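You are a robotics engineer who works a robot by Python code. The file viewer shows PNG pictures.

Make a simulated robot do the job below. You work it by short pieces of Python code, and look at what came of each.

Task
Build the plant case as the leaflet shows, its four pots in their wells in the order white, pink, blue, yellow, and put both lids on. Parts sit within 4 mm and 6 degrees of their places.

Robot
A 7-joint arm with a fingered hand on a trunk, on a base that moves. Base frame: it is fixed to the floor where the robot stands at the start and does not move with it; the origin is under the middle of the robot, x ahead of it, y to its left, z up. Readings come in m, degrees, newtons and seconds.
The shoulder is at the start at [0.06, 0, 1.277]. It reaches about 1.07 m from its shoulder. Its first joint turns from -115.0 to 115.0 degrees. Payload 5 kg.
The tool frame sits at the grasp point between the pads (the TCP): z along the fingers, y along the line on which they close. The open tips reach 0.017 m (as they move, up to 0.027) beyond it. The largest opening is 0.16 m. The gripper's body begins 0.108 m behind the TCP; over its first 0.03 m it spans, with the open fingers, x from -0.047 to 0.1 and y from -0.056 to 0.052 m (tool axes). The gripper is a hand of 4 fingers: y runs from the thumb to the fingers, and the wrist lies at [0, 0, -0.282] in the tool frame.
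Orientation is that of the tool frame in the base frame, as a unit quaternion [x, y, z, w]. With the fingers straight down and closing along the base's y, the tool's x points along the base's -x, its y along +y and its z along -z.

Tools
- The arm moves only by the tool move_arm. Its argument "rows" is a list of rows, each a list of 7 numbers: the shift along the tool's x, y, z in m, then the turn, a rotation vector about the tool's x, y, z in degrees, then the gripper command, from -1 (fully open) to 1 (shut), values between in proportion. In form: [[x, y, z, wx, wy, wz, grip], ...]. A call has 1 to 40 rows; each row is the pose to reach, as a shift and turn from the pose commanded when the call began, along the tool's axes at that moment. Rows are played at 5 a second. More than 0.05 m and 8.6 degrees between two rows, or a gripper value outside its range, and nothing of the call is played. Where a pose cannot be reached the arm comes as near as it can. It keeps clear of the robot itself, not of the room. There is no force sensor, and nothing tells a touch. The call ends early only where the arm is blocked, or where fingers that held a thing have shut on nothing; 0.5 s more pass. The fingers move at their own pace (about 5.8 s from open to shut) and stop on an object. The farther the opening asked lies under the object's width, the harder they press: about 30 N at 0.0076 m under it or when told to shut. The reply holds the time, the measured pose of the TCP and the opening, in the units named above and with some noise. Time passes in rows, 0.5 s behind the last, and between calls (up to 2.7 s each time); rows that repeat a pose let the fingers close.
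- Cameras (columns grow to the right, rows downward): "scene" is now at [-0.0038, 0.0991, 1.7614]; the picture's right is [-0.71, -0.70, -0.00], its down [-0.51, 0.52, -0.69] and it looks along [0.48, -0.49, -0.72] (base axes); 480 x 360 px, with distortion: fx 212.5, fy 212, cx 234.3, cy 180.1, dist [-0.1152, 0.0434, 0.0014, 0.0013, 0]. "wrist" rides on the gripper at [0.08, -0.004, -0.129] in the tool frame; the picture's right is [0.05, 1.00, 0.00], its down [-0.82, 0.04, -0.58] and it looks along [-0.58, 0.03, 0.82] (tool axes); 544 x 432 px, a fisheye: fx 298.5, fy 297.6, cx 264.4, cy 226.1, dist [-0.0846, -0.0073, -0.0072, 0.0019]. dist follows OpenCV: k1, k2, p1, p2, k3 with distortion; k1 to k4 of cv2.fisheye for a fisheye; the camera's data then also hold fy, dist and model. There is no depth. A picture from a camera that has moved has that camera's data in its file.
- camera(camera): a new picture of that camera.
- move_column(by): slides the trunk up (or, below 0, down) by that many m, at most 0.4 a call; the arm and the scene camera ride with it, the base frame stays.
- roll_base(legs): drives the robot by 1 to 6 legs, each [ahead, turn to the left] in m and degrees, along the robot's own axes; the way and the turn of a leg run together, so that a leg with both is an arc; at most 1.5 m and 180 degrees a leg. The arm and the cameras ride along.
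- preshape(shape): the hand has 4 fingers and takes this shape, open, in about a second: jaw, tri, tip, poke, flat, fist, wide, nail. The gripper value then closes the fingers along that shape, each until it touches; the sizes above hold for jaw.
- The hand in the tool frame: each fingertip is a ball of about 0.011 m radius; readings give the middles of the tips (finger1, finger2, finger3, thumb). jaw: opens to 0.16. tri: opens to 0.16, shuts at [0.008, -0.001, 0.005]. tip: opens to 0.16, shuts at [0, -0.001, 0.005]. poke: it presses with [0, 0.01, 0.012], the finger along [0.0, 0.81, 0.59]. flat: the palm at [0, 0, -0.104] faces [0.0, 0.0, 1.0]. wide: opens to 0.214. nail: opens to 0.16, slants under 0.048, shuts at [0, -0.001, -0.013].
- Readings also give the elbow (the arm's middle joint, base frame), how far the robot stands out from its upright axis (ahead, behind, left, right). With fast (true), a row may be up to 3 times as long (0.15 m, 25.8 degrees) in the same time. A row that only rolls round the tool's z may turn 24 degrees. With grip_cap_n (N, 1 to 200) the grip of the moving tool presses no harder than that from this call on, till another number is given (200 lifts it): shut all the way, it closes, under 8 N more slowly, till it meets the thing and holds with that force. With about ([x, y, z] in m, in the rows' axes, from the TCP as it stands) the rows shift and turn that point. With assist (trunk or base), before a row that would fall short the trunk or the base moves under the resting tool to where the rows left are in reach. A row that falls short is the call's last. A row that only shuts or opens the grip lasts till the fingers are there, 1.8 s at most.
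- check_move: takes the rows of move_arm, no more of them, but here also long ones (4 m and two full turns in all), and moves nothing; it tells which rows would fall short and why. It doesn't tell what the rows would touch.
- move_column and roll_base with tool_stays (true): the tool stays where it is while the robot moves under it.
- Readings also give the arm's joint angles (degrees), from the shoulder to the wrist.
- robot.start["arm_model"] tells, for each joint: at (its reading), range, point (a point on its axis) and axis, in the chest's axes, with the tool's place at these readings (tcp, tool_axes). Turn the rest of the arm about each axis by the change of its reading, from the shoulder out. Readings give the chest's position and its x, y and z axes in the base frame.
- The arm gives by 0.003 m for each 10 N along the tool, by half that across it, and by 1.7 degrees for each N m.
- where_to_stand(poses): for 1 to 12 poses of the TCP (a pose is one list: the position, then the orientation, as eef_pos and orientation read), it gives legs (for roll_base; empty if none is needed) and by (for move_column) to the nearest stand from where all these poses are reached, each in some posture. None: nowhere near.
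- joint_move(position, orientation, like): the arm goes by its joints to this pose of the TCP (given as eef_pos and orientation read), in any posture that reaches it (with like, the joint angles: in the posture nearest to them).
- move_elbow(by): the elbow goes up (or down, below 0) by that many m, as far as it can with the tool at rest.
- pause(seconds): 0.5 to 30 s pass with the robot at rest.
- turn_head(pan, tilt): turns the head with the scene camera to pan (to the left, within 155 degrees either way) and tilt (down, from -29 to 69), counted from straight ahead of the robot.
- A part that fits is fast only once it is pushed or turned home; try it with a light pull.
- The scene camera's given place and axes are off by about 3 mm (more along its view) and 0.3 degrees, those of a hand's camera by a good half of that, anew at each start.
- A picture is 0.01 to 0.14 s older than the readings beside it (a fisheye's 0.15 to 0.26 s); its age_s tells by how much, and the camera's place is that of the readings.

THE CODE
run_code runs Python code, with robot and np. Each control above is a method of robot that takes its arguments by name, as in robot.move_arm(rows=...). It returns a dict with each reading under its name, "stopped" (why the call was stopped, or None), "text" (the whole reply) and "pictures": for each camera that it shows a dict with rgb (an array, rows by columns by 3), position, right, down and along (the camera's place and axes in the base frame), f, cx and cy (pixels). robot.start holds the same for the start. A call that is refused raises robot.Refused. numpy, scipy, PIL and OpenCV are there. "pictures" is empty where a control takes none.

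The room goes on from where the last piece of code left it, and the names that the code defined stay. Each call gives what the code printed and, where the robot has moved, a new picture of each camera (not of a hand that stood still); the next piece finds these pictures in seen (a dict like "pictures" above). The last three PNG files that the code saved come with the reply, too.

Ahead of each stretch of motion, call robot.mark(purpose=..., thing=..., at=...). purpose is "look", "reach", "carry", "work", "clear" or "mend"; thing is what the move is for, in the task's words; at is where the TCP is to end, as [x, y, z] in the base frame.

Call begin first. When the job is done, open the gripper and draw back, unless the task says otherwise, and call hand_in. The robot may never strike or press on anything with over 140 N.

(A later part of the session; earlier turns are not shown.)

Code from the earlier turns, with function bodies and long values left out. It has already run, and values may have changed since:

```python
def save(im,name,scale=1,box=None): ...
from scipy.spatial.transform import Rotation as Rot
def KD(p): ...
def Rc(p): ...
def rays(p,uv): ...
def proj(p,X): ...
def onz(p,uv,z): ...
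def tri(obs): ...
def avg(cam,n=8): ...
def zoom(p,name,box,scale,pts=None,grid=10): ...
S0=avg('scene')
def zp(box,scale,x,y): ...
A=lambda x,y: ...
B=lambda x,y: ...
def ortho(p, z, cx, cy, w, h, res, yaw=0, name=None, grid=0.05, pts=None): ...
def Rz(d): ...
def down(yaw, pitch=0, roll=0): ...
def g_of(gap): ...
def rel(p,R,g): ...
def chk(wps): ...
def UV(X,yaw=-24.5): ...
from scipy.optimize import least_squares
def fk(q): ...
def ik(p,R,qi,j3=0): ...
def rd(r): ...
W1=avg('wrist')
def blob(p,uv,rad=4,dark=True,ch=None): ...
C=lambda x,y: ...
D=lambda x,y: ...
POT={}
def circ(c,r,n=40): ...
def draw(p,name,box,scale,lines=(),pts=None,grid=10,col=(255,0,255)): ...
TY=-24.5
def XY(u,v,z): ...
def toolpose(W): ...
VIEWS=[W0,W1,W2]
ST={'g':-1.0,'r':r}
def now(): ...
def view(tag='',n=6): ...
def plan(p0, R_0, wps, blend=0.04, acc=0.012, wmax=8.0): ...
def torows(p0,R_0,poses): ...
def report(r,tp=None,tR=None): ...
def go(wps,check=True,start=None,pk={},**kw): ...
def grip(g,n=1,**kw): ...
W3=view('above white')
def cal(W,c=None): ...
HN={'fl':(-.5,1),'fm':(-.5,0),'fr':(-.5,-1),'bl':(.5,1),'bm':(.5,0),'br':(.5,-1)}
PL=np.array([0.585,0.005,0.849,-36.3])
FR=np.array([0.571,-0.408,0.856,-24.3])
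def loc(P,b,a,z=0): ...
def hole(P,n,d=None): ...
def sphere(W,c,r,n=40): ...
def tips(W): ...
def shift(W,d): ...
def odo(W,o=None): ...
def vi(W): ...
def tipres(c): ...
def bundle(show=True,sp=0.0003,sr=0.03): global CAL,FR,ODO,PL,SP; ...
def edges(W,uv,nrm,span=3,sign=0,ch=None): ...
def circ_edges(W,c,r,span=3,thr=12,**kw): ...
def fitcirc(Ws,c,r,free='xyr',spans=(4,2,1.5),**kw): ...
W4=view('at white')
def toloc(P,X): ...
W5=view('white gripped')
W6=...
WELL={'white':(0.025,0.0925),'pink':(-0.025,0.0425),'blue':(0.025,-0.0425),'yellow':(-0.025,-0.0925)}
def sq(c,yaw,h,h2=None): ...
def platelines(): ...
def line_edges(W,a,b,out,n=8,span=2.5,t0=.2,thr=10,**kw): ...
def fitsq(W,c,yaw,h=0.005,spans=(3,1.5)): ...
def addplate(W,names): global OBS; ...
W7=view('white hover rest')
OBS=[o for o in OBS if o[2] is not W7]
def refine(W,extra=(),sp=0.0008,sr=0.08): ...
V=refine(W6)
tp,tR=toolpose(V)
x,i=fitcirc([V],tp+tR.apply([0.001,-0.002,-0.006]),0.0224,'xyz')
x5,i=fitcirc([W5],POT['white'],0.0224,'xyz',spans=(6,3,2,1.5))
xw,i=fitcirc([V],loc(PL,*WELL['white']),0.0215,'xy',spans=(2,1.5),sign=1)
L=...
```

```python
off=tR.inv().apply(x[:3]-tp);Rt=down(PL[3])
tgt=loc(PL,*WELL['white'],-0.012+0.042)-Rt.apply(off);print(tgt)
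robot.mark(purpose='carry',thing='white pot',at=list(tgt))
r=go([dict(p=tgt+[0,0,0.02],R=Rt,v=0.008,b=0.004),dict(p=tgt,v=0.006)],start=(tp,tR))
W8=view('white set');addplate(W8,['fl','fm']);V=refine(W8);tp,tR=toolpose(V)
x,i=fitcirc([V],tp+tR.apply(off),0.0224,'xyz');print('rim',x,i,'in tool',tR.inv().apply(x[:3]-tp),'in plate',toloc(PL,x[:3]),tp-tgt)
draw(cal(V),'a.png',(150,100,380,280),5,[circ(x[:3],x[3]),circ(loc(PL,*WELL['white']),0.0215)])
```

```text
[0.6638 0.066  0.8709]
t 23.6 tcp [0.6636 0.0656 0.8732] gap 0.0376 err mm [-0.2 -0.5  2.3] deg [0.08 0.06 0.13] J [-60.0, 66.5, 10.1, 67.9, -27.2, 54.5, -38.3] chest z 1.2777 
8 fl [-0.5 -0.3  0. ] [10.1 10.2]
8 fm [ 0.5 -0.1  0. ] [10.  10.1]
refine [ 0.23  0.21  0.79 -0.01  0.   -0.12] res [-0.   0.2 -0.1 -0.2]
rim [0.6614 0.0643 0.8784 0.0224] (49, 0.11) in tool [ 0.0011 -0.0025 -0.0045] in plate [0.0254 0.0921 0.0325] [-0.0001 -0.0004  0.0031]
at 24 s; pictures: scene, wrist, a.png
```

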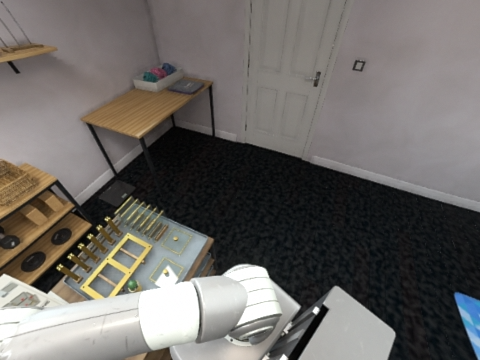

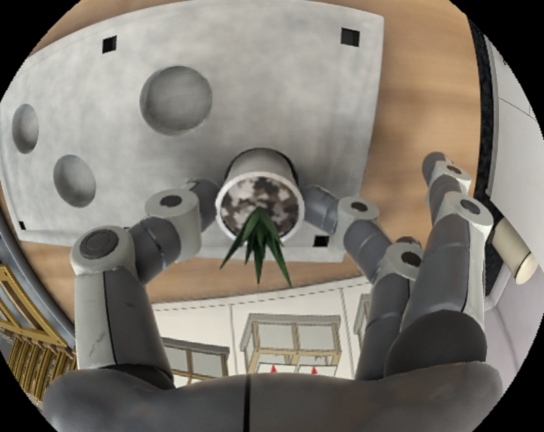

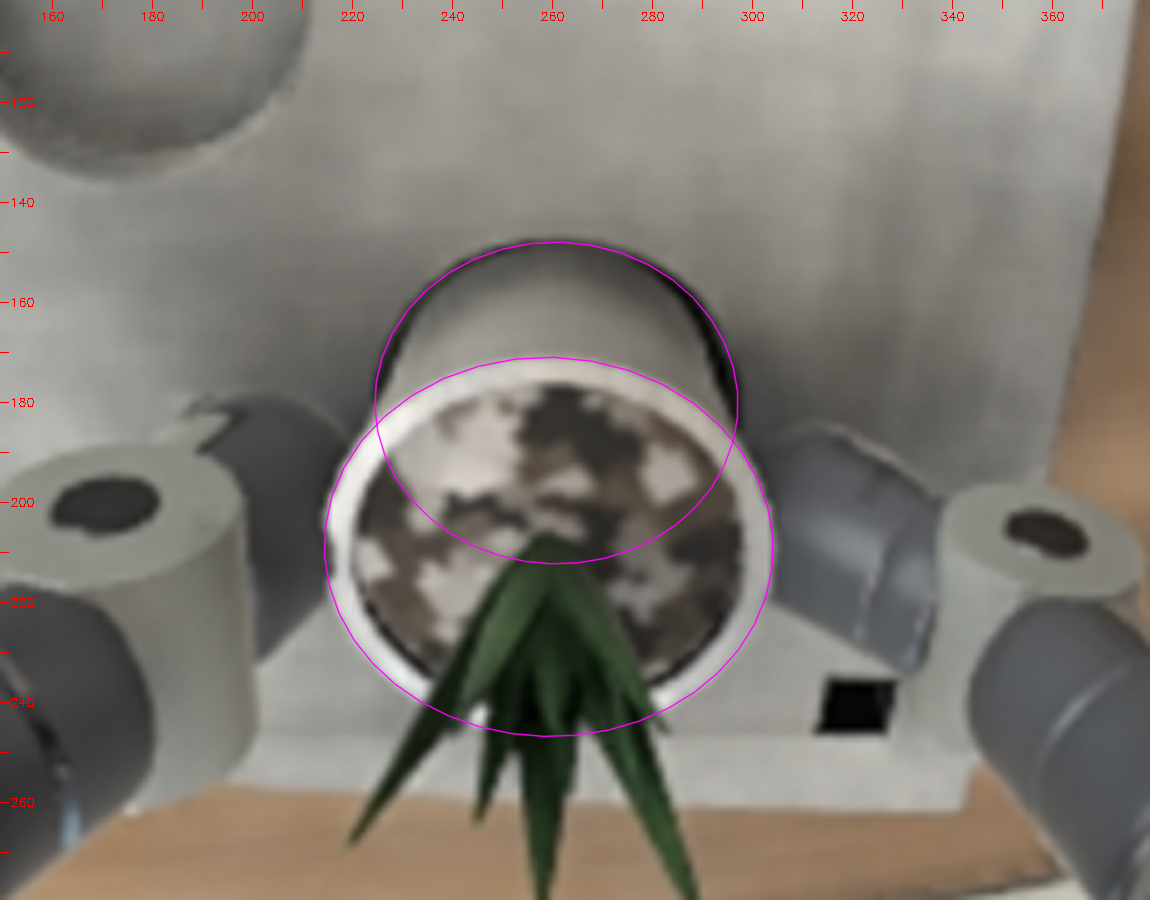

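```python
CMD={'p':tgt.copy(),'R':Rt};LOG=[]
def play(rows,**kw):
    r=robot.move_arm(rows=rows,**kw);l=rows[-1]
    CMD['p']=CMD['p']+CMD['R'].apply(l[:3]);CMD['R']=CMD['R']*Rot.from_rotvec(l[3:6],degrees=True);ST['g']=l[6];ST['r']=r
    return r
def report(r,tp=None,tR=None):
    p,R=now();LOG.append(dict(c=CMD['p'].copy(),cR=CMD['R'],p=p,R=R,r=r))
    s='t %.1f tcp %s gap %.4f cam-cmd %s eef-cmd %s deg %s'%(r['t'],p,r['finger_gap'],np.round((p-CMD['p'])*1000,1),np.round((r['eef_pos']-CMD['p'])*1000,1),np.round((R*CMD['R'].inv()).as_rotvec(degrees=True),2))
    print(s,'J',np.round(r['joint angles']),'chest z',r['chest position'][2],'STOP %s'%r['stopped'] if r['stopped'] else '')
    if r['stopped'] or 'short' in r['text']: print(r['text'])
def go(wps,check=True,start=None,pk={},pre=(),**kw):
    p0,R_0=(CMD['p'],CMD['R']) if start is None else start
    pre=list(pre);g0=ST['g']
    if pre: ST['g']=pre[-1][2]
    poses=pre+plan(*(pre[-1][:2] if pre else (p0,R_0)),wps,**pk);ST['g']=g0
    if check and len(poses)>8:
        t=robot.check_move(rows=torows(p0,R_0,poses if len(poses)<=40 else poses[::2]+poses[-1:]))['text']
        if 'would fall short' in t: print(t);raise RuntimeError('short')
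    while poses:
        part,poses=poses[:40],poses[40:]
        r=play(torows(p0,R_0,part),**kw);p0,R_0,_=part[-1]
        if r['stopped']: break
    report(r)
    if r['stopped']: raise RuntimeError(r['stopped'])
    return r
def grip(g,n=1,**kw):
    r=play([[0,0,0,0,0,0,float(g)]]*n,**kw);report(r);print('  tips',r['fingertips']);return r
for n,uv in [('blue',(265.3,222.3)),('pink',(169.6,82))]:
    x,i=fitcirc([W3],onz(cal(W3),uv,0.866)[0],0.0224,spans=(2,1.5));POT[n]=x[:3];print(n,x)
robot.mark(purpose='clear',thing='white pot',at=list(CMD['p']))
r=grip(g_of(0.06))
Rg=down(TY);pg=np.r_[POT['pink'][:2],0.8595]-Rg.apply([0,-0.002,0])+[-0.0005,0.0015,0]
robot.mark(purpose='reach',thing='pink pot',at=list(pg))
r=go([dict(p=np.r_[CMD['p'][:2],0.975],b=0.035),dict(p=np.r_[pg[:2],0.965],R=Rg),dict(p=pg+[0,0,0.03]),dict(p=pg,v=0.015)])
W9=view('at pink');tp,tR=toolpose(W9)
x,i=fitcirc([W9],POT['pink'],0.0224,'xyz',spans=(5,3,2,1.5));print('rim',x,i,'in tool',tR.inv().apply(x[:3]-tp))
draw(cal(W9),'a.png',(150,100,380,350),4,[circ(x[:3],x[3])])
```

```text
blue [ 0.5079 -0.2507  0.866   0.0223]
pink [ 0.3644 -0.2704  0.866   0.0222]
t 25.1 tcp [0.6641 0.0655 0.8728] gap 0.0596 cam-cmd [ 0.3 -0.5  1.9] eef-cmd [ 0.1 -1.9  1.2] deg [0.1  0.01 0.15] J [-60.  66.  10.  68. -27.  54. -38.] chest z 1.2776 
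  tips [[0.0301, 0.1244, -0.014], [-0.0005, 0.0403, 0.0058], [-0.0299, 0.124, -0.0143], [0.0003, -0.0419, 0.004]]
t 29.5 tcp [ 0.3656 -0.2685  0.8605] gap 0.0596 cam-cmd [ 0.9 -1.4  1. ] eef-cmd [ 0.1 -2.7 -0.1] deg [ 0.17  0.09 -0.28] J [-29.  43.   1. 136. -25.   2. -54.] chest z 1.2773 
rim [ 0.3695 -0.2741  0.858   0.0224] (42, 0.16) in tool [-0.0059 -0.0035  0.0025]
at 30 s; pictures: scene, wrist, a.png
```

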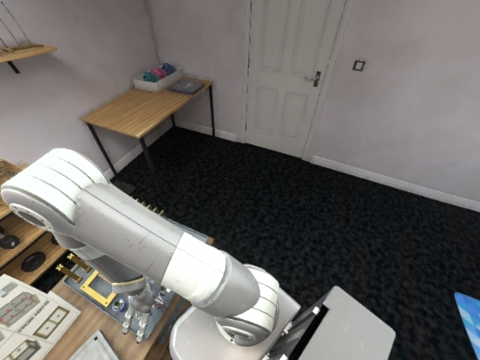

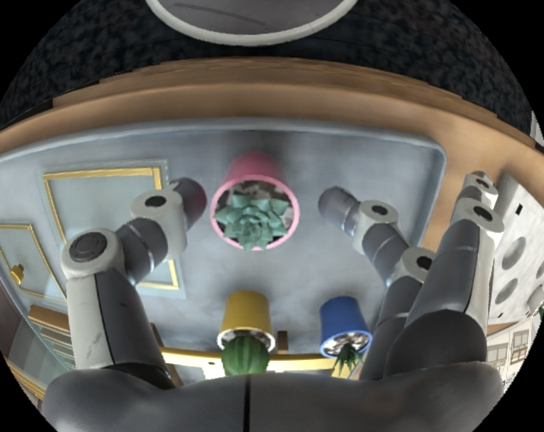

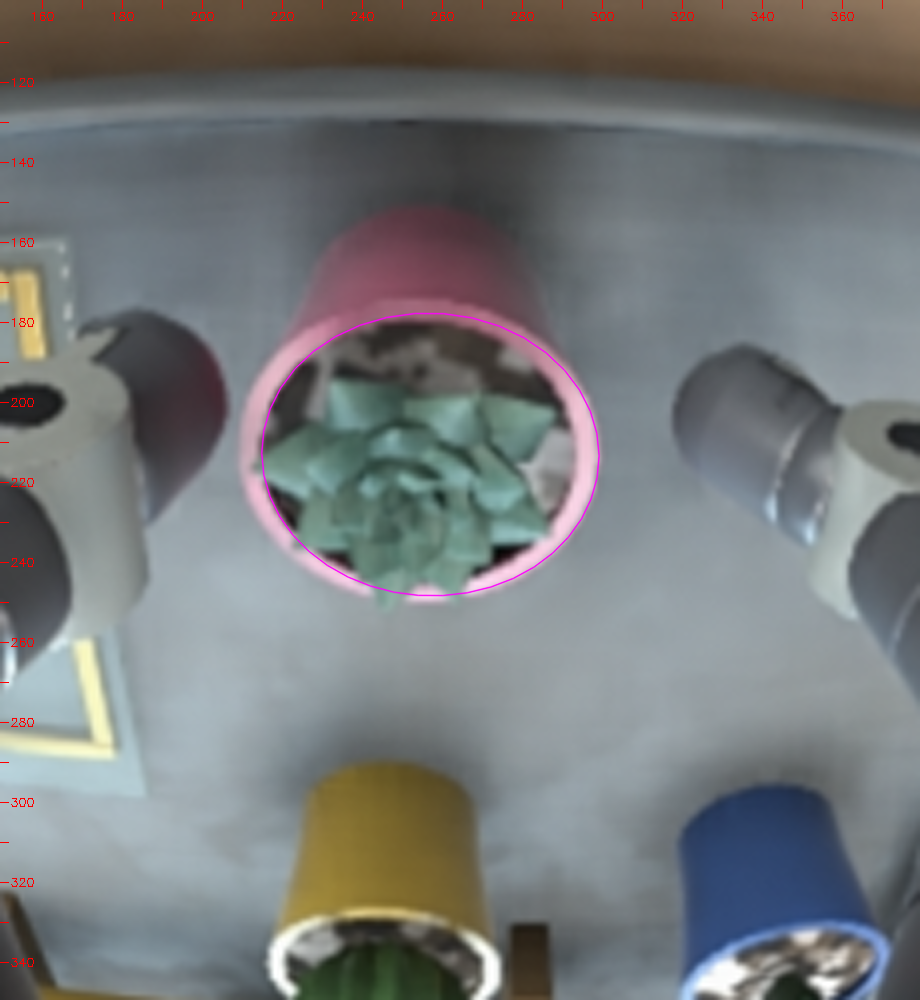

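```python
def potcarry(n,yaw,lift=0.075):
    r=grip(1,grip_cap_n=12)
    assert 0.034<r['finger_gap']<0.047
    Rt=down(yaw);ph=loc(PL,*WELL[n],0.060)-Rt.apply([0,-0.0025,0])
    robot.mark(purpose='carry',thing=n+' pot',at=[ph[0],ph[1],0.872])
    go([dict(p=CMD['p']+[0,0,lift]),dict(p=ph+[0,0,0.025],R=Rt),dict(p=ph)])
    return view(n+' hover')
W10=potcarry('pink',TY)
addplate(W10,list(HN))
draw(cal(W10),'a.png',(10,10,480,330),3,platelines())
```

```text
t 31.2 tcp [ 0.365  -0.2681  0.8598] gap 0.0381 cam-cmd [ 0.3 -1.   0.3] eef-cmd [-0.  -2.2 -0.1] deg [ 0.26  0.1  -0.45] J [-29.  43.   1. 136. -25.   2. -54.] chest z 1.2773 
  tips [[0.0306, 0.111, -0.0035], [0.0003, 0.029, 0.0057], [-0.0293, 0.112, -0.0054], [-0.0001, -0.0329, 0.004]]
t 34.8 tcp [0.5907 0.0569 0.9065] gap 0.0379 cam-cmd [-1.5 -0.4  0.6] eef-cmd [ 0.  -1.7  1.8] deg [ 0.16  0.18 -0.28] J [-60.  54.  11.  88. -26.  45. -44.] chest z 1.2773 
10 fl [-2.1 -0.5  0. ] [10. 10.]
10 fm rejected None
10 fr [-1.  -1.4  0. ] [9.8 9.5]
10 bl [-1.5 -0.3  0. ] [9.2 9.6]
10 bm rejected None
10 br [-0.8 -1.2  0. ] [9.5 9.5]
at 35 s; pictures: scene, wrist, a.png
```

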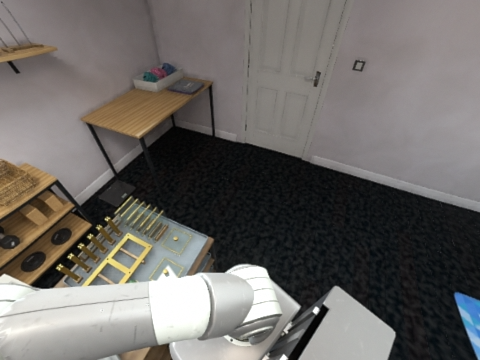

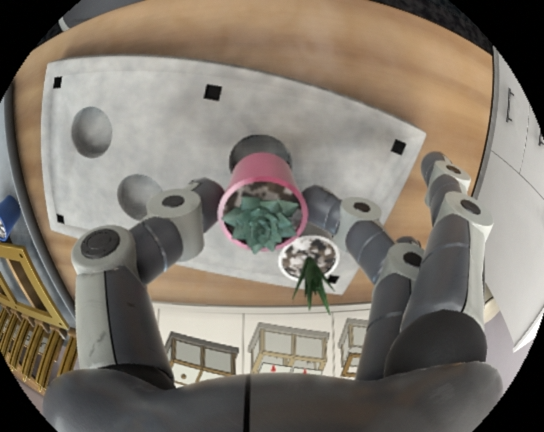

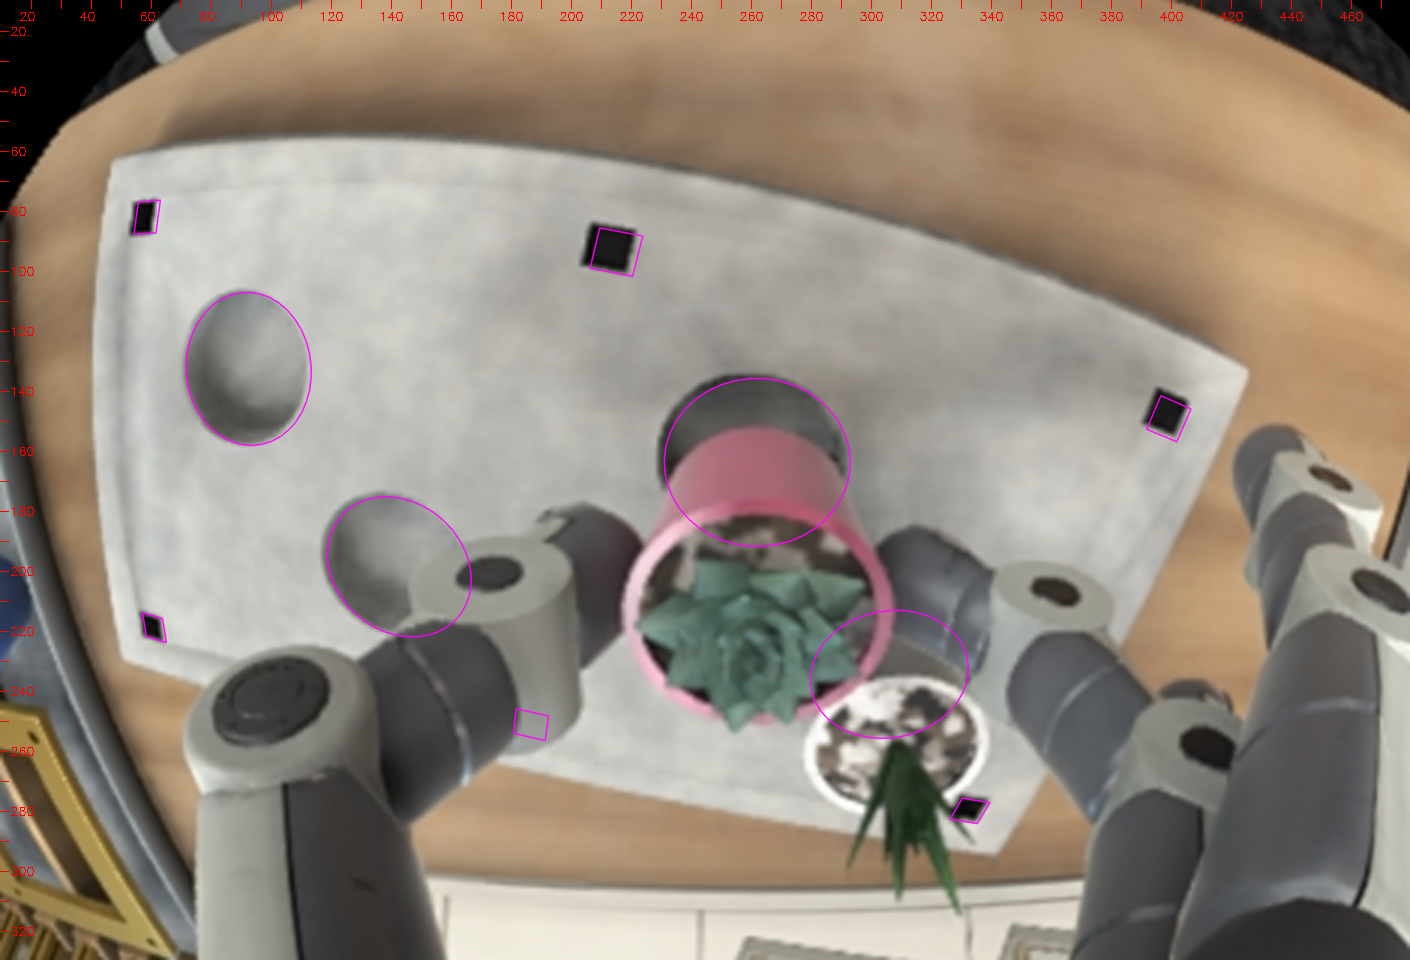

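```python
def addplate(W,names=tuple(HN),verbose=False):
    global OBS
    V=W
    for it in range(2):
        OBS=[o for o in OBS if not(o[2] is W and o[0]=='P')];got=[]
        for n in names:
            uv=proj(cal(V),hole(PL,n))[0]
            if not(6<uv[0]<538 and 6<uv[1]<380): continue
            c,s=fitsq(V,hole(PL,n),PL[3],spans=(4,2.5,1.5) if it==0 else (2,1.5))
            if c is None or abs(s-0.0099).max()>0.0009: continue
            got.append(n);OBS.append(('P',n,W,proj(cal(V),c)[0]))
        V=refine(W,quiet=it==0)
    print('holes',got);return V
def refine(W,extra=(),sp=0.0008,sr=0.08,quiet=False):
    ob=[(hole(PL if o[0]=='P' else FR,o[1]),o[3]) for o in OBS if o[2] is W]+list(extra);Q=cal(W)
    if not ob: return W
    s=least_squares(lambda d:np.r_[((proj(shift(Q,d),[o[0] for o in ob])-[o[1] for o in ob])/.2).ravel(),d/([sp]*3+[sr]*3)],np.zeros(6),x_scale=[.001]*3+[.1]*3,loss='soft_l1',f_scale=2)
    if not quiet: print('refine',np.round(s.x*([1000]*3+[1]*3),2),'res',np.round(s.fun[:-6]*.2,1))
    return shift(W,s.x)
addplate(W8);V=addplate(W10);bundle(False,sp=0.0008,sr=0.08);V=refine(W10);tp,tR=toolpose(V)
x,i=fitcirc([V],loc(PL,*WELL['white'],0.032),0.0224,'xyz',spans=(2,1.5),sign=-1);print('white',toloc(PL,x[:3]),i)
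xw,i=fitcirc([V],loc(PL,*WELL['white'],0.031),0.0224,'xy',spans=(2,1.5),sign=-1);print('white',toloc(PL,xw[:3]),i)
x,i=fitcirc([V],tp+tR.apply([-0.001,-0.002,-0.0065]),0.0222,'xyz',spans=(3,2,1.5),sign=-1,ch=[1,-1,0],thr=4);off=tR.inv().apply(x[:3]-tp);print('rim',x,i,'in tool',off,toloc(PL,x[:3]))
draw(cal(V),'a.png',(150,100,380,320),4,[circ(x[:3],x[3]),circ(xw[:3],xw[3]),circ(x[:3]-[0,0,0.043],0.0178)]+platelines())
```

```text
refine [ 0.25  0.28  0.83 -0.05  0.01 -0.18] res [ 0.1  0.1  0.  -0.2 -0.1 -0.  -0.1  0.1]
holes ['fl', 'fm', 'bl', 'br']
refine [ 1.78  0.98 -0.18  0.02 -0.   -0.23] res [-0.1  0.2  0.2  0.1 -0.1 -0.2 -0.  -0.1 -0.  -0. ]
holes ['fl', 'fm', 'fr', 'bl', 'br']
CAL [ 0.0006  0.0006 -0.0002  0.0724 -0.0689  0.1509] [0.0007 0.0004 0.0011 0.0581 0.0719 0.0768]
PL [  0.5854   0.0058   0.8456 -36.819 ] [0.0009 0.0005 0.0012 0.0837]
FR [  0.5707  -0.407    0.8552 -23.6329] [0.0009 0.0007 0.0013 0.1075] SP 0.13507 0.00022 ODO [-0.0004  0.0024 -0.2252]
rms 0.10121649349040758 36 cost 17.537788965408566 tip [-0.0277  0.0833]
refine [ 1.24  0.64 -0.25  0.03 -0.01 -0.09] res [-0.1  0.1  0.1  0.1 -0.1 -0.1  0.  -0.1  0.  -0. ]
white [0.0246 0.0916 0.0319] (51, 0.1)
white [0.0253 0.092  0.031 ] (51, 0.17)
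rim [0.5914 0.0568 0.9134 0.0222] (50, 0.1) in tool [ 0.0002 -0.0008 -0.0072] [-0.0257  0.0444  0.0678]
at 35 s; pictures: a.png
```

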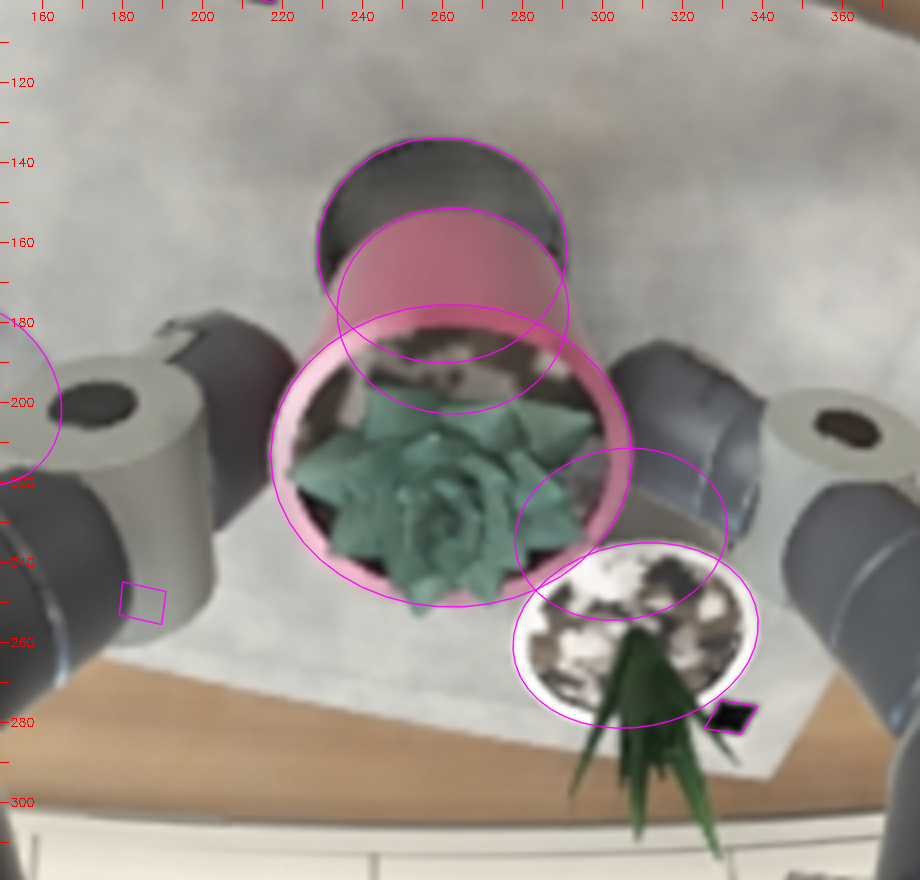

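```python
def potset(n,yaw,off,start):
    Rt=down(yaw);tgt=loc(PL,*WELL[n],0.0305)-Rt.apply(off)
    robot.mark(purpose='carry',thing=n+' pot',at=list(tgt))
    go([dict(p=tgt+[0,0,0.022],R=Rt,v=0.01,b=0.004),dict(p=tgt,v=0.007)],start=start)
    robot.mark(purpose='clear',thing=n+' pot',at=list(tgt));grip(g_of(0.058))
    return view(n+' set')
W11=potset('pink',TY,off,(tp,tR));V=addplate(W11)
x,i=fitcirc([V],loc(PL,*WELL['pink'],0.032),0.0222,'xyz',spans=(3,2,1.5),sign=-1,ch=[1,-1,0],thr=4);print('pink',toloc(PL,x[:3]),i)
def intool(W,uv,x):
    p,R=toolpose(W);Q=cal(W);o=R.inv().apply(Q['position']-p);d=R.inv().apply(rays(Q,uv));return o+d*((x-o[0])/d[:,0])[:,None]
print('gap58',intool(W4,[(155.5,200.5),(87,243.5),(377,209),(423,263)],0.013))
print('gap38',intool(W6,[(173.5,200),(99,243),(358,206),(407,257)],0.013))
for a,b in [((370,175),(111.3,228.7)),((365.5,350),(87.5,173.8)),((130,160.3),(189,204.3))]:
    X,e=tri([(odo(W1),a),(S0,b)]);print(UV(X),toloc(PL,X),e)
print(UV(onz(odo(W1),[(370,175),(130,160.3)],0.825)))
print('frame holes',UV([hole(FR,n) for n in HN]))
```

```text
t 36.2 tcp [0.5911 0.0549 0.8719] gap 0.0379 cam-cmd [-0.7 -0.3  3.4] eef-cmd [-1.1 -1.5  2.4] deg [ 0.32  0.33 -0.18] J [-60.  58.  11.  86. -26.  42. -43.] chest z 1.2774 
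t 37.5 tcp [0.5916 0.0556 0.8707] gap 0.0569 cam-cmd [-0.3  0.4  2.1] eef-cmd [-0.8 -2.4  2.8] deg [ 0.37  0.2  -0.13] J [-60.  58.  11.  86. -26.  42. -43.] chest z 1.2773 
  tips [[0.0306, 0.1222, -0.0121], [0.0003, 0.0393, 0.0073], [-0.0296, 0.1172, -0.0085], [-0.0002, -0.041, 0.0042]]
refine [ 0.81 -0.9  -1.21  0.01  0.03 -0.1 ] res [-0.1  0.1 -0.   0.  -0.1 -0.1  0.2 -0.1  0.  -0. ]
holes ['fl', 'fm', 'fr', 'bm', 'br']
pink [-0.0254  0.0422  0.032 ] (51, 0.07)
gap58 [[ 0.013  -0.0508 -0.0164]
 [ 0.013  -0.072  -0.0506]
 [ 0.013   0.0533 -0.0153]
 [ 0.013   0.0622 -0.0539]]
gap38 [[ 0.013  -0.042  -0.0156]
 [ 0.013  -0.066  -0.0496]
 [ 0.013   0.0437 -0.0137]
 [ 0.013   0.0557 -0.0502]]
[[0.6647 0.4739 0.8559]] [0.0831 0.2494 0.0103] [array([0.1, 2.1]), array([0.3, 0.6])]
[[0.8591 0.5067 1.0763]] [0.2661 0.3228 0.2307] [array([-1.9,  0.5]), array([-0.6,  0.4])]
[[0.713  0.0688 0.8155]] [ 0.2167 -0.1361 -0.0301] [array([-0. ,  0.5]), array([0. , 0.1])]
[[0.684  0.4896 0.825 ]
 [0.7042 0.0742 0.825 ]]
frame holes [[ 0.6185  0.0003  0.8552]
 [ 0.6206 -0.1347  0.8552]
 [ 0.6226 -0.2698  0.8552]
 [ 0.7536  0.0024  0.8552]
 [ 0.7556 -0.1327  0.8552]
 [ 0.7577 -0.2677  0.8552]]
at 38 s; pictures: scene, wrist
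```

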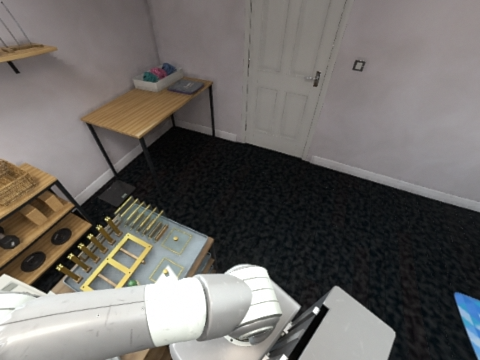

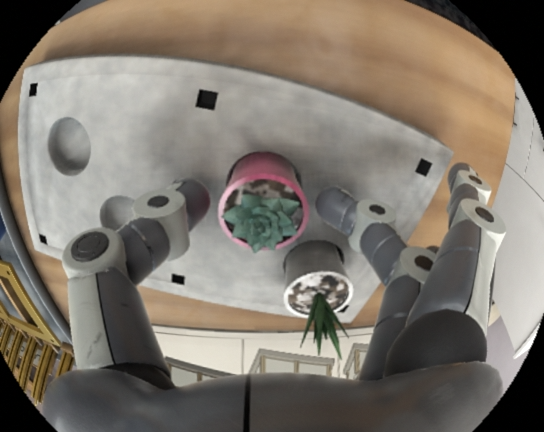

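```python
def potreach(n,yaw,gap=0.058):
    Rg=down(yaw);pg=np.r_[POT[n][:2],0.8595]-Rg.apply([0,-0.002,0])
    robot.mark(purpose='reach',thing=n+' pot',at=list(pg))
    go([dict(p=np.r_[CMD['p'][:2],0.975],b=0.03,g=g_of(gap)),dict(p=np.r_[pg[:2],0.975],R=Rg,b=0.03),dict(p=pg+[0,0,0.03]),dict(p=pg,v=0.015)])
    return view('at '+n)
W12=potreach('blue',TY-36);tp,tR=toolpose(W12)
x,i=fitcirc([W12],POT['blue'],0.0223,'xyz',spans=(5,3,2,1.5),sign=-1,ch=[0,0,1]);print('rim',x,i,'in tool',tR.inv().apply(x[:3]-tp))
draw(cal(W12),'a.png',(100,100,480,380),3,[circ(x[:3],x[3])],[hole(FR,n) for n in HN])
```

```text
t 41.3 tcp [ 0.5109 -0.2507  0.8588] gap 0.0569 cam-cmd [ 1.3 -1.  -0.7] eef-cmd [-0.4 -3.8  0.7] deg [ 0.17  0.14 -0.14] J [-34.  49.   3. 112. -12.  22. -37.] chest z 1.2776 
rim [ 0.5104 -0.2507  0.8632  0.0223] (44, 0.07) in tool [ 0.0003 -0.0004 -0.0045]
at 41 s; pictures: scene, wrist, a.png
```

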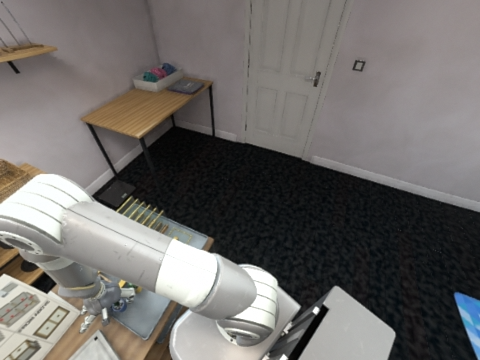

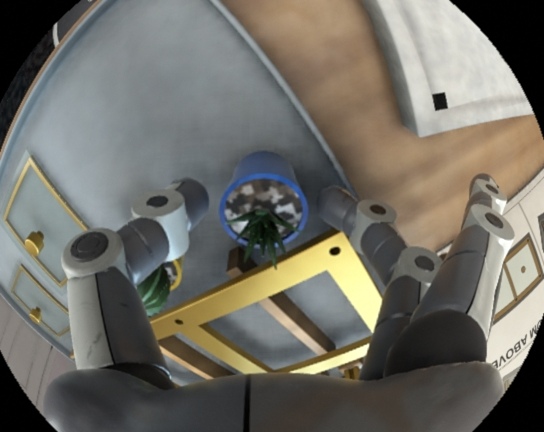

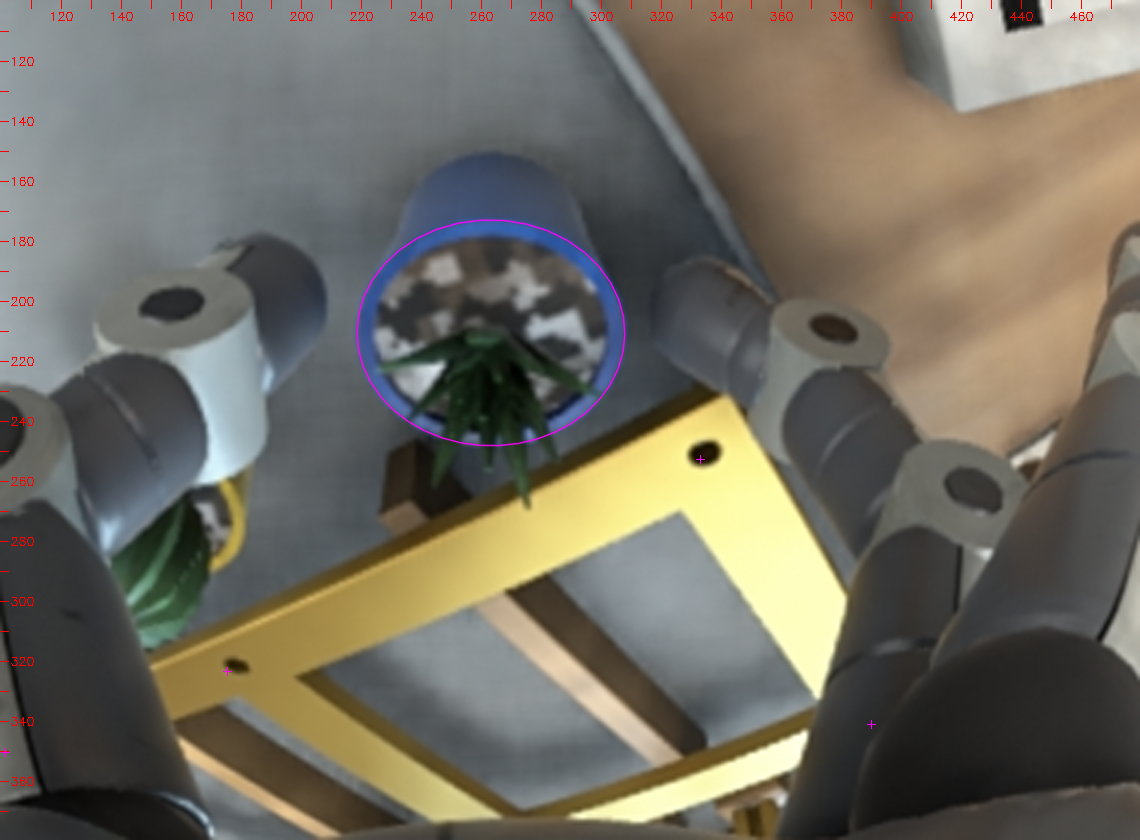

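```python
OBS+= [('F','fl',W12,blob(W12,(334.3,250.7),8)),('F','fm',W12,blob(W12,(178.5,321.5),6))];addplate(W12,['br'])
W13=potcarry('blue',-100);V=addplate(W13);bundle(True,sp=0.0009,sr=0.08);V=refine(W13);tp,tR=toolpose(V)
x,i=fitcirc([V],tp+tR.apply([0,-0.002,-0.005]),0.0223,'xyz',spans=(4,3,2,1.5),sign=-1,ch=[-1,0,1],thr=4);off=tR.inv().apply(x[:3]-tp);print('rim',x,i,'in tool',off,toloc(PL,x[:3]))
draw(cal(V),'a.png',(150,100,380,320),4,[circ(x[:3],x[3]),circ(x[:3]-[0,0,0.043],0.0178)]+platelines())
```

```text
refine [-1.74  0.16  2.99 -0.02  0.02 -0.06] res [-0.  -0.  -0.1  0.1  0.1  0. ]
holes ['br']
t 42.8 tcp [ 0.5107 -0.2505  0.8585] gap 0.0376 cam-cmd [ 1.1 -0.8 -1. ] eef-cmd [-0.7 -3.5  0.4] deg [ 0.17  0.12 -0.12] J [-34.  49.   3. 112. -12.  22. -37.] chest z 1.2776 
  tips [[0.0305, 0.1139, -0.0059], [-0.0001, 0.0281, 0.0062], [-0.0296, 0.1109, -0.0025], [-0.0009, -0.0324, 0.0043]]
t 45.5 tcp [ 0.5824 -0.044   0.9069] gap 0.0373 cam-cmd [ 0.  -0.3  1.3] eef-cmd [-0.2 -0.4  2.7] deg [ 0.3  -0.08  0.18] J [-64.  50.  -7.  97.   0.  39.   7.] chest z 1.2777 
refine [ 0.8  -0.09  1.74 -0.06 -0.01 -0.16] res [-0.  -0.2 -0.1 -0.1 -0.1  0.2  0.1  0.1  0.1  0.1]
holes ['fm', 'fr', 'bl', 'bm', 'br']
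CAL [ 0.0007  0.0005 -0.0004  0.0698 -0.0671  0.1381] [0.0006 0.0004 0.0009 0.0505 0.0602 0.0765]
PL [  0.5851   0.006    0.8455 -36.7374] [0.0007 0.0005 0.001  0.0817]
FR [  0.5711  -0.407    0.8547 -23.6067] [0.0008 0.0007 0.0012 0.1034] SP 0.13515 0.00021 ODO [-0.0003  0.0023 -0.155 ]
rms 0.09830489719801679 49 cost 27.967547683666147 tip [-0.0172  0.2092]
0 [-0.11 -0.15 -0.18 -0.02  0.03 -0.  ] F fr [-0.1  0.1] F fm [ 0.  -0.2] 
1 [ 0.11  0.17 -0.37  0.11 -0.02 -0.  ] F fm [ 0.1 -0.1] F bm [-0. -0.] F fl [ 0.1 -0. ] P fl [0. 0.] P fm [-0.2 -0. ] P fr [-0.1 -0.1] P bl [-0.   0.2] P bm [ 0.1 -0. ] P br [ 0.1 -0. ] 
2 [ 0.99 -0.15 -0.95 -0.01 -0.03  0.  ] F fr [ 0.2 -0. ] F fm [-0.2  0. ] F br [ 0.2 -0.1] F bm [-0.1  0. ] F bl [-0.1  0.1] 
3 [-0.7   0.36  1.4  -0.04 -0.02 -0.  ] F fl [0.1 0. ] F bl [0. 0.] F bm [-0.2  0.1] P fr [ 0.1 -0.1] P fm [-0.1 -0. ] 
4 [-0.14 -0.12 -1.27 -0.02  0.02  0.02] P fr [-0.1 -0. ] F fl [ 0. -0.] 
6 [-0.4  -0.64 -0.3   0.    0.03  0.33] P fl [-0.  -0.2] P fm [0. 0.] P fr [-0.1  0.2] P br [0.3 0. ] 
8 [-0.56  0.35  0.55 -0.03  0.02  0.02] P fl [-0.  0.] P fm [-0.  -0.1] P bl [-0. -0.] P br [-0.   0.1] 
10 [ 1.02  0.84 -0.43  0.02 -0.   -0.03] P fl [-0.1  0.1] P fm [0.1 0.1] P fr [-0.1 -0.1] P bl [ 0.  -0.1] P br [ 0. -0.] 
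11 [ 0.58 -0.69 -1.42  0.01  0.03 -0.04] P fl [-0.1  0.1] P fm [-0.  0.] P fr [-0.1 -0.1] P bm [ 0.2 -0.1] P br [ 0. -0.] 
12 [-1.43  0.12  2.38 -0.02  0.01 -0.03] F fl [-0.  0.] F fm [-0.1  0.1] P br [ 0.1 -0. ] 
13 [ 0.55 -0.07  1.55 -0.04 -0.   -0.09] P fm [-0.  -0.2] P fr [-0.1 -0.1] P bl [-0.1  0.2] P bm [0.1 0.1] P br [0.  0.1] 
refine [ 0.58 -0.03  1.54 -0.06  0.   -0.1 ] res [-0.1 -0.2 -0.1 -0.1 -0.1  0.1  0.1  0.1  0.1  0.1]
rim [ 0.5812 -0.0439  0.9154  0.0223] (55, 0.07) in tool [-0.     -0.0017 -0.0069] [ 0.0267 -0.0423  0.0698]
at 46 s; pictures: scene, wrist, a.png
```

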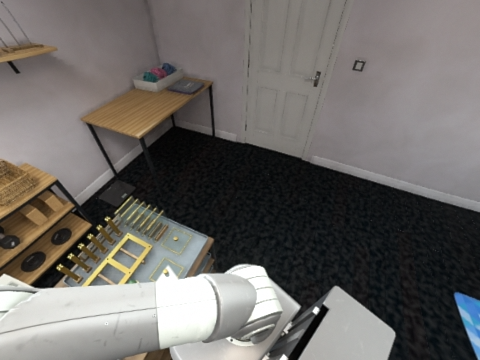

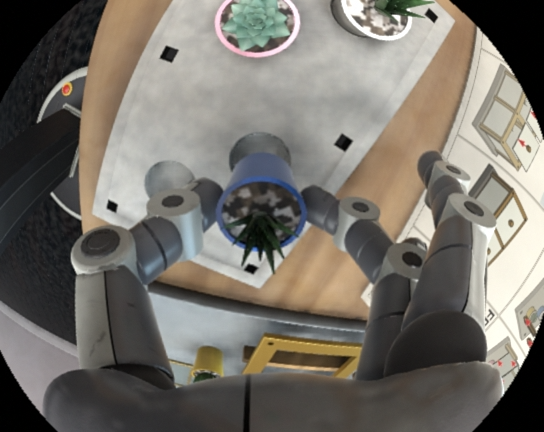

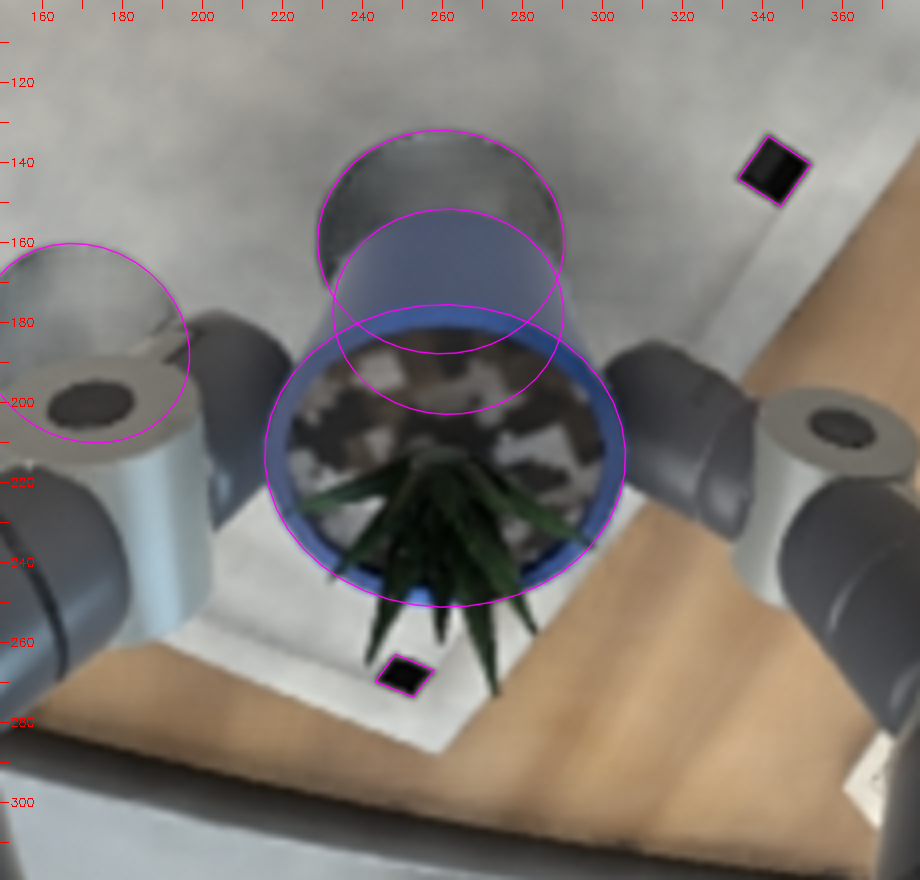

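```python
W14=potset('blue',-100,off,(tp,tR));V=addplate(W14)
x,i=fitcirc([V],loc(PL,*WELL['blue'],0.032),0.0223,'xyz',spans=(3,2,1.5),sign=-1,ch=[-1,0,1],thr=4);print('blue',toloc(PL,x[:3]),i)
POT['yellow']=np.array([0.4697,-0.3236,0.866]);Y=POT['yellow'];L=[circ(Y,0.0222),circ(Y-[0,0,0.043],0.0178)]
draw(cal(W9),'a.png',(200,270,380,380),5,L)
draw(cal(refine(W3)),'b.png',(130,160,230,260),6,L)
```

```text
t 47.1 tcp [ 0.5802 -0.043   0.8702] gap 0.0373 cam-cmd [-0.7 -0.   3.9] eef-cmd [ 0.2 -1.   4.2] deg [ 0.06 -0.27 -0.31] J [-64.  54.  -7.  96.   1.  35.   9.] chest z 1.2778 
t 48.6 tcp [ 0.5802 -0.0427  0.8694] gap 0.0573 cam-cmd [-0.7  0.2  3.2] eef-cmd [-0.3 -0.7  2.2] deg [ 0.06 -0.18 -0.24] J [-64.  54.  -7.  96.   1.  35.   9.] chest z 1.2777 
  tips [[0.0304, 0.1247, -0.0145], [0.0005, 0.0388, 0.0068], [-0.0306, 0.1218, -0.0121], [0.0005, -0.0413, 0.0043]]
refine [ 0.11 -0.8  -2.04  0.02 -0.02 -0.02] res [ 0.  -0.1 -0.1  0.1  0.1 -0.1]
holes ['fm', 'bm', 'br']
blue [ 0.0248 -0.0428  0.0309] (54, 0.04)
refine [-0.73  0.42  1.42 -0.05 -0.02 -0.01] res [ 0.1  0.   0.   0.  -0.2  0.1  0.1 -0.1 -0.1  0. ]
at 49 s; pictures: scene, wrist, a.png, b.png
```

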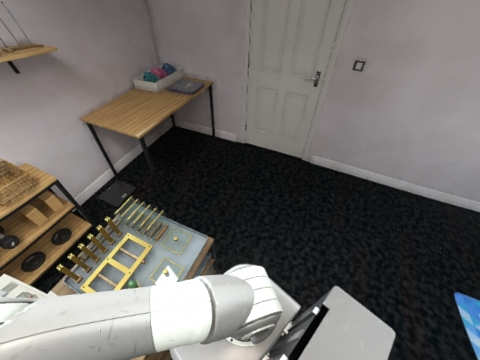

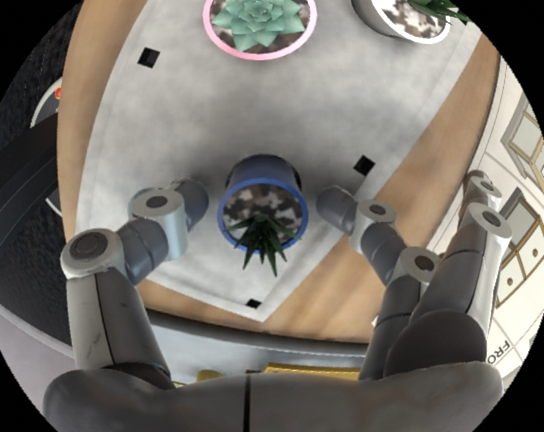

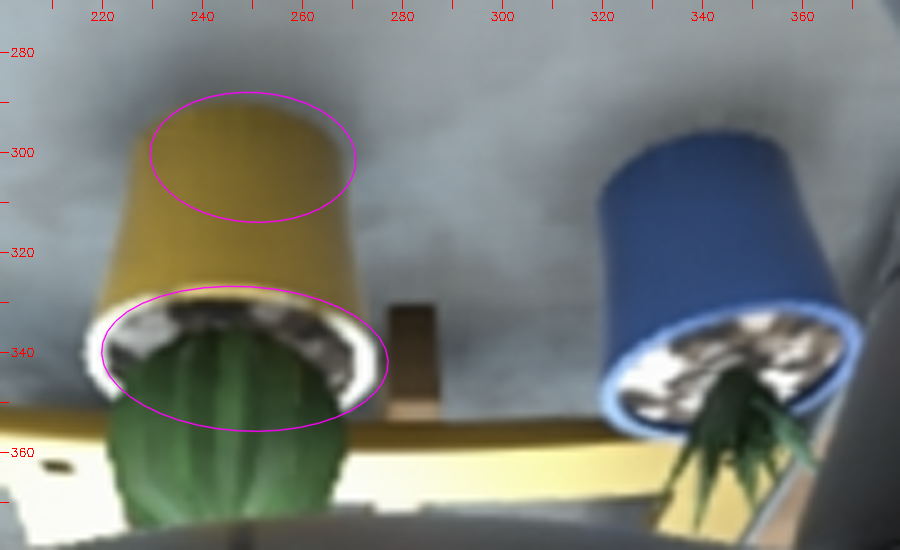

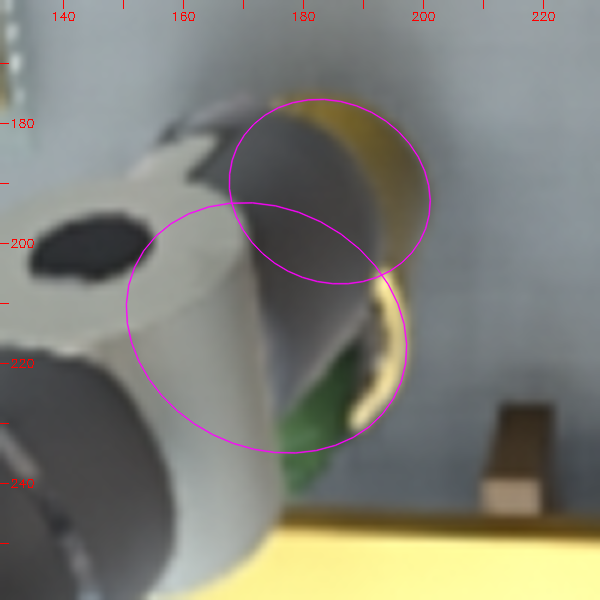

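```python
CMD['p']=CMD['p']+[0,0,0.001]
POT['yellow']=np.array([0.4700,-0.3246,0.866])
W15=potreach('yellow',TY+8);tp,tR=toolpose(W15)
x,i=fitcirc([W15],POT['yellow'],0.0223,'xyz',spans=(5,3,2,1.5),sign=-1,ch=[.5,.5,-1],thr=5);print('rim',x,i,'in tool',tR.inv().apply(x[:3]-tp))
draw(cal(W15),'a.png',(100,100,480,380),3,[circ(x[:3],x[3])],[hole(FR,n) for n in HN])
```

```text
t 53.0 tcp [ 0.4683 -0.3252  0.8593] gap 0.0576 cam-cmd [-2.2 -2.5 -0.2] eef-cmd [-1.7 -3.4 -0.2] deg [-0.08  0.18 -0.07] J [-20.  48.   7. 117. -24.  19. -79.] chest z 1.2775 
rim [ 0.4665 -0.3265  0.8637  0.0223] (38, 0.06) in tool [ 0.0014 -0.0018 -0.0044]
at 53 s; pictures: scene, wrist, a.png
```

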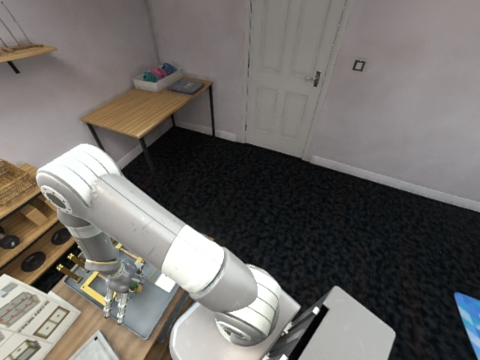

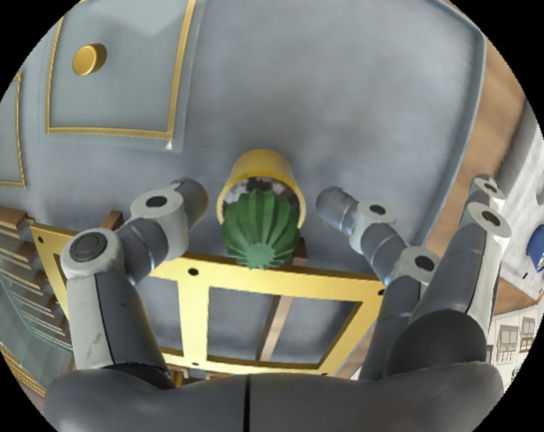

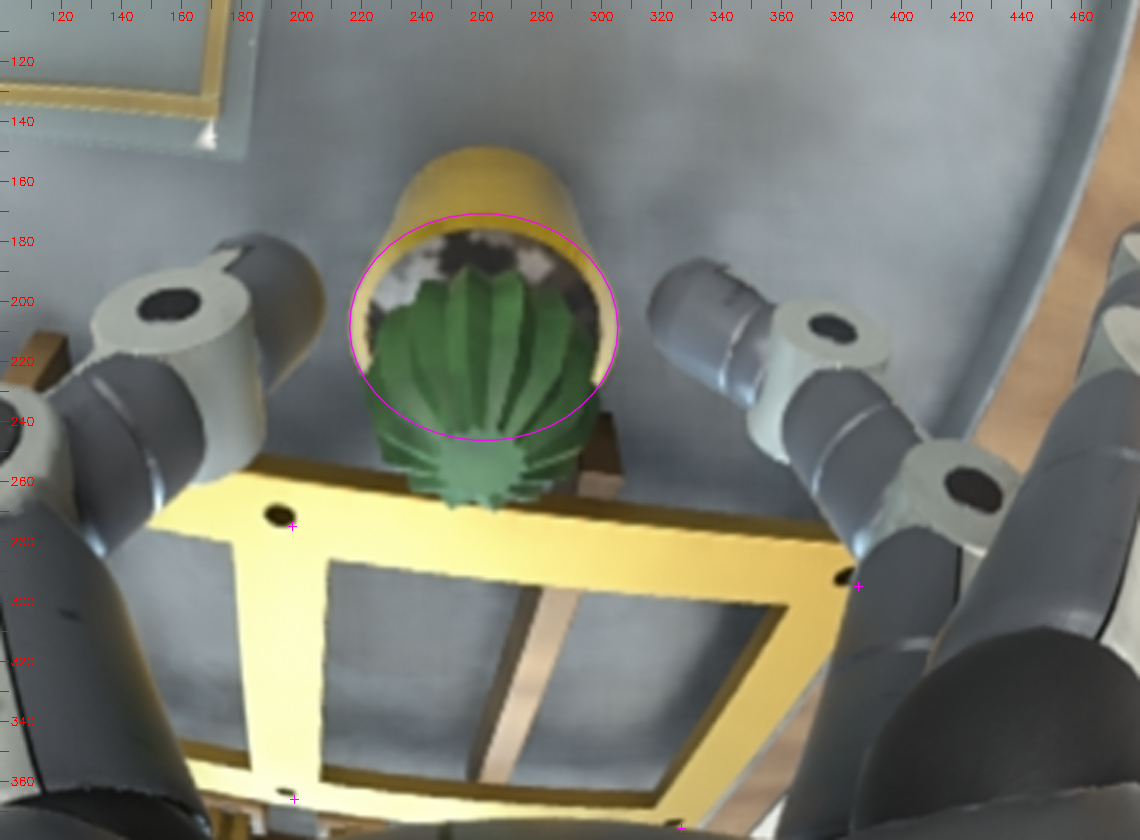

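```python
OBS+= [('F','fm',W15,blob(W15,(193,271.3),7.5)),('F','bm',W15,blob(W15,(195,363.5),4))]
W16=potcarry('yellow',3);V=addplate(W16);bundle(False,sp=0.001,sr=0.08);V=refine(W16);tp,tR=toolpose(V)
x,i=fitcirc([V],tp+tR.apply([0.001,-0.002,-0.005]),0.0223,'xyz',spans=(4,3,2,1.5),sign=-1,ch=[.5,.5,-1],thr=4);off=tR.inv().apply(x[:3]-tp);print('rim',x,i,'in tool',off,toloc(PL,x[:3]))
draw(cal(V),'a.png',(150,100,380,320),4,[circ(x[:3],x[3]),circ(x[:3]-[0,0,0.043],0.0178)]+platelines())
```

```text
t 54.5 tcp [ 0.4684 -0.3252  0.8593] gap 0.0375 cam-cmd [-2.2 -2.5 -0.2] eef-cmd [-1.7 -3.4 -0.2] deg [-0.1   0.14 -0.09] J [-20.  48.   7. 117. -24.  19. -79.] chest z 1.2775 
  tips [[0.0309, 0.1096, -0.0032], [0.0001, 0.0278, 0.0053], [-0.0304, 0.1141, -0.0062], [0.0001, -0.0319, 0.0043]]
t 57.4 tcp [ 0.5074 -0.0511  0.9058] gap 0.0375 cam-cmd [-2.2 -0.5  0.2] eef-cmd [-1.5 -0.8  1. ] deg [ 0.28  0.04 -0.33] J [-50.  45.  12. 112. -27.  30. -68.] chest z 1.278 
refine [ 0.71  0.52  0.11  0.02 -0.02 -0.03] res [-0.  0.  0. -0.]
holes ['fm', 'fr']
CAL [ 0.0003  0.0007  0.0002  0.0718 -0.0588  0.172 ] [0.0005 0.0004 0.0008 0.0506 0.0556 0.0778]
PL [  0.5854   0.0058   0.8448 -36.7624] [0.0006 0.0004 0.0009 0.0817]
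FR [  0.5712  -0.4078   0.8537 -23.6469] [0.0007 0.0007 0.0011 0.0985] SP 0.13533 0.00022 ODO [-0.0008  0.0019 -0.1456]
rms 0.09325653395503558 56 cost 32.33365970751729 tip [-0.0166  0.0469]
refine [ 0.37  0.13  0.2   0.01 -0.02 -0.02] res [-0.  0.  0. -0.]
rim [ 0.5084 -0.0527  0.913   0.0223] (35, 0.08) in tool [-0.0004 -0.0017 -0.007 ] [-0.0267 -0.093   0.0682]
at 57 s; pictures: scene, wrist, a.png
```

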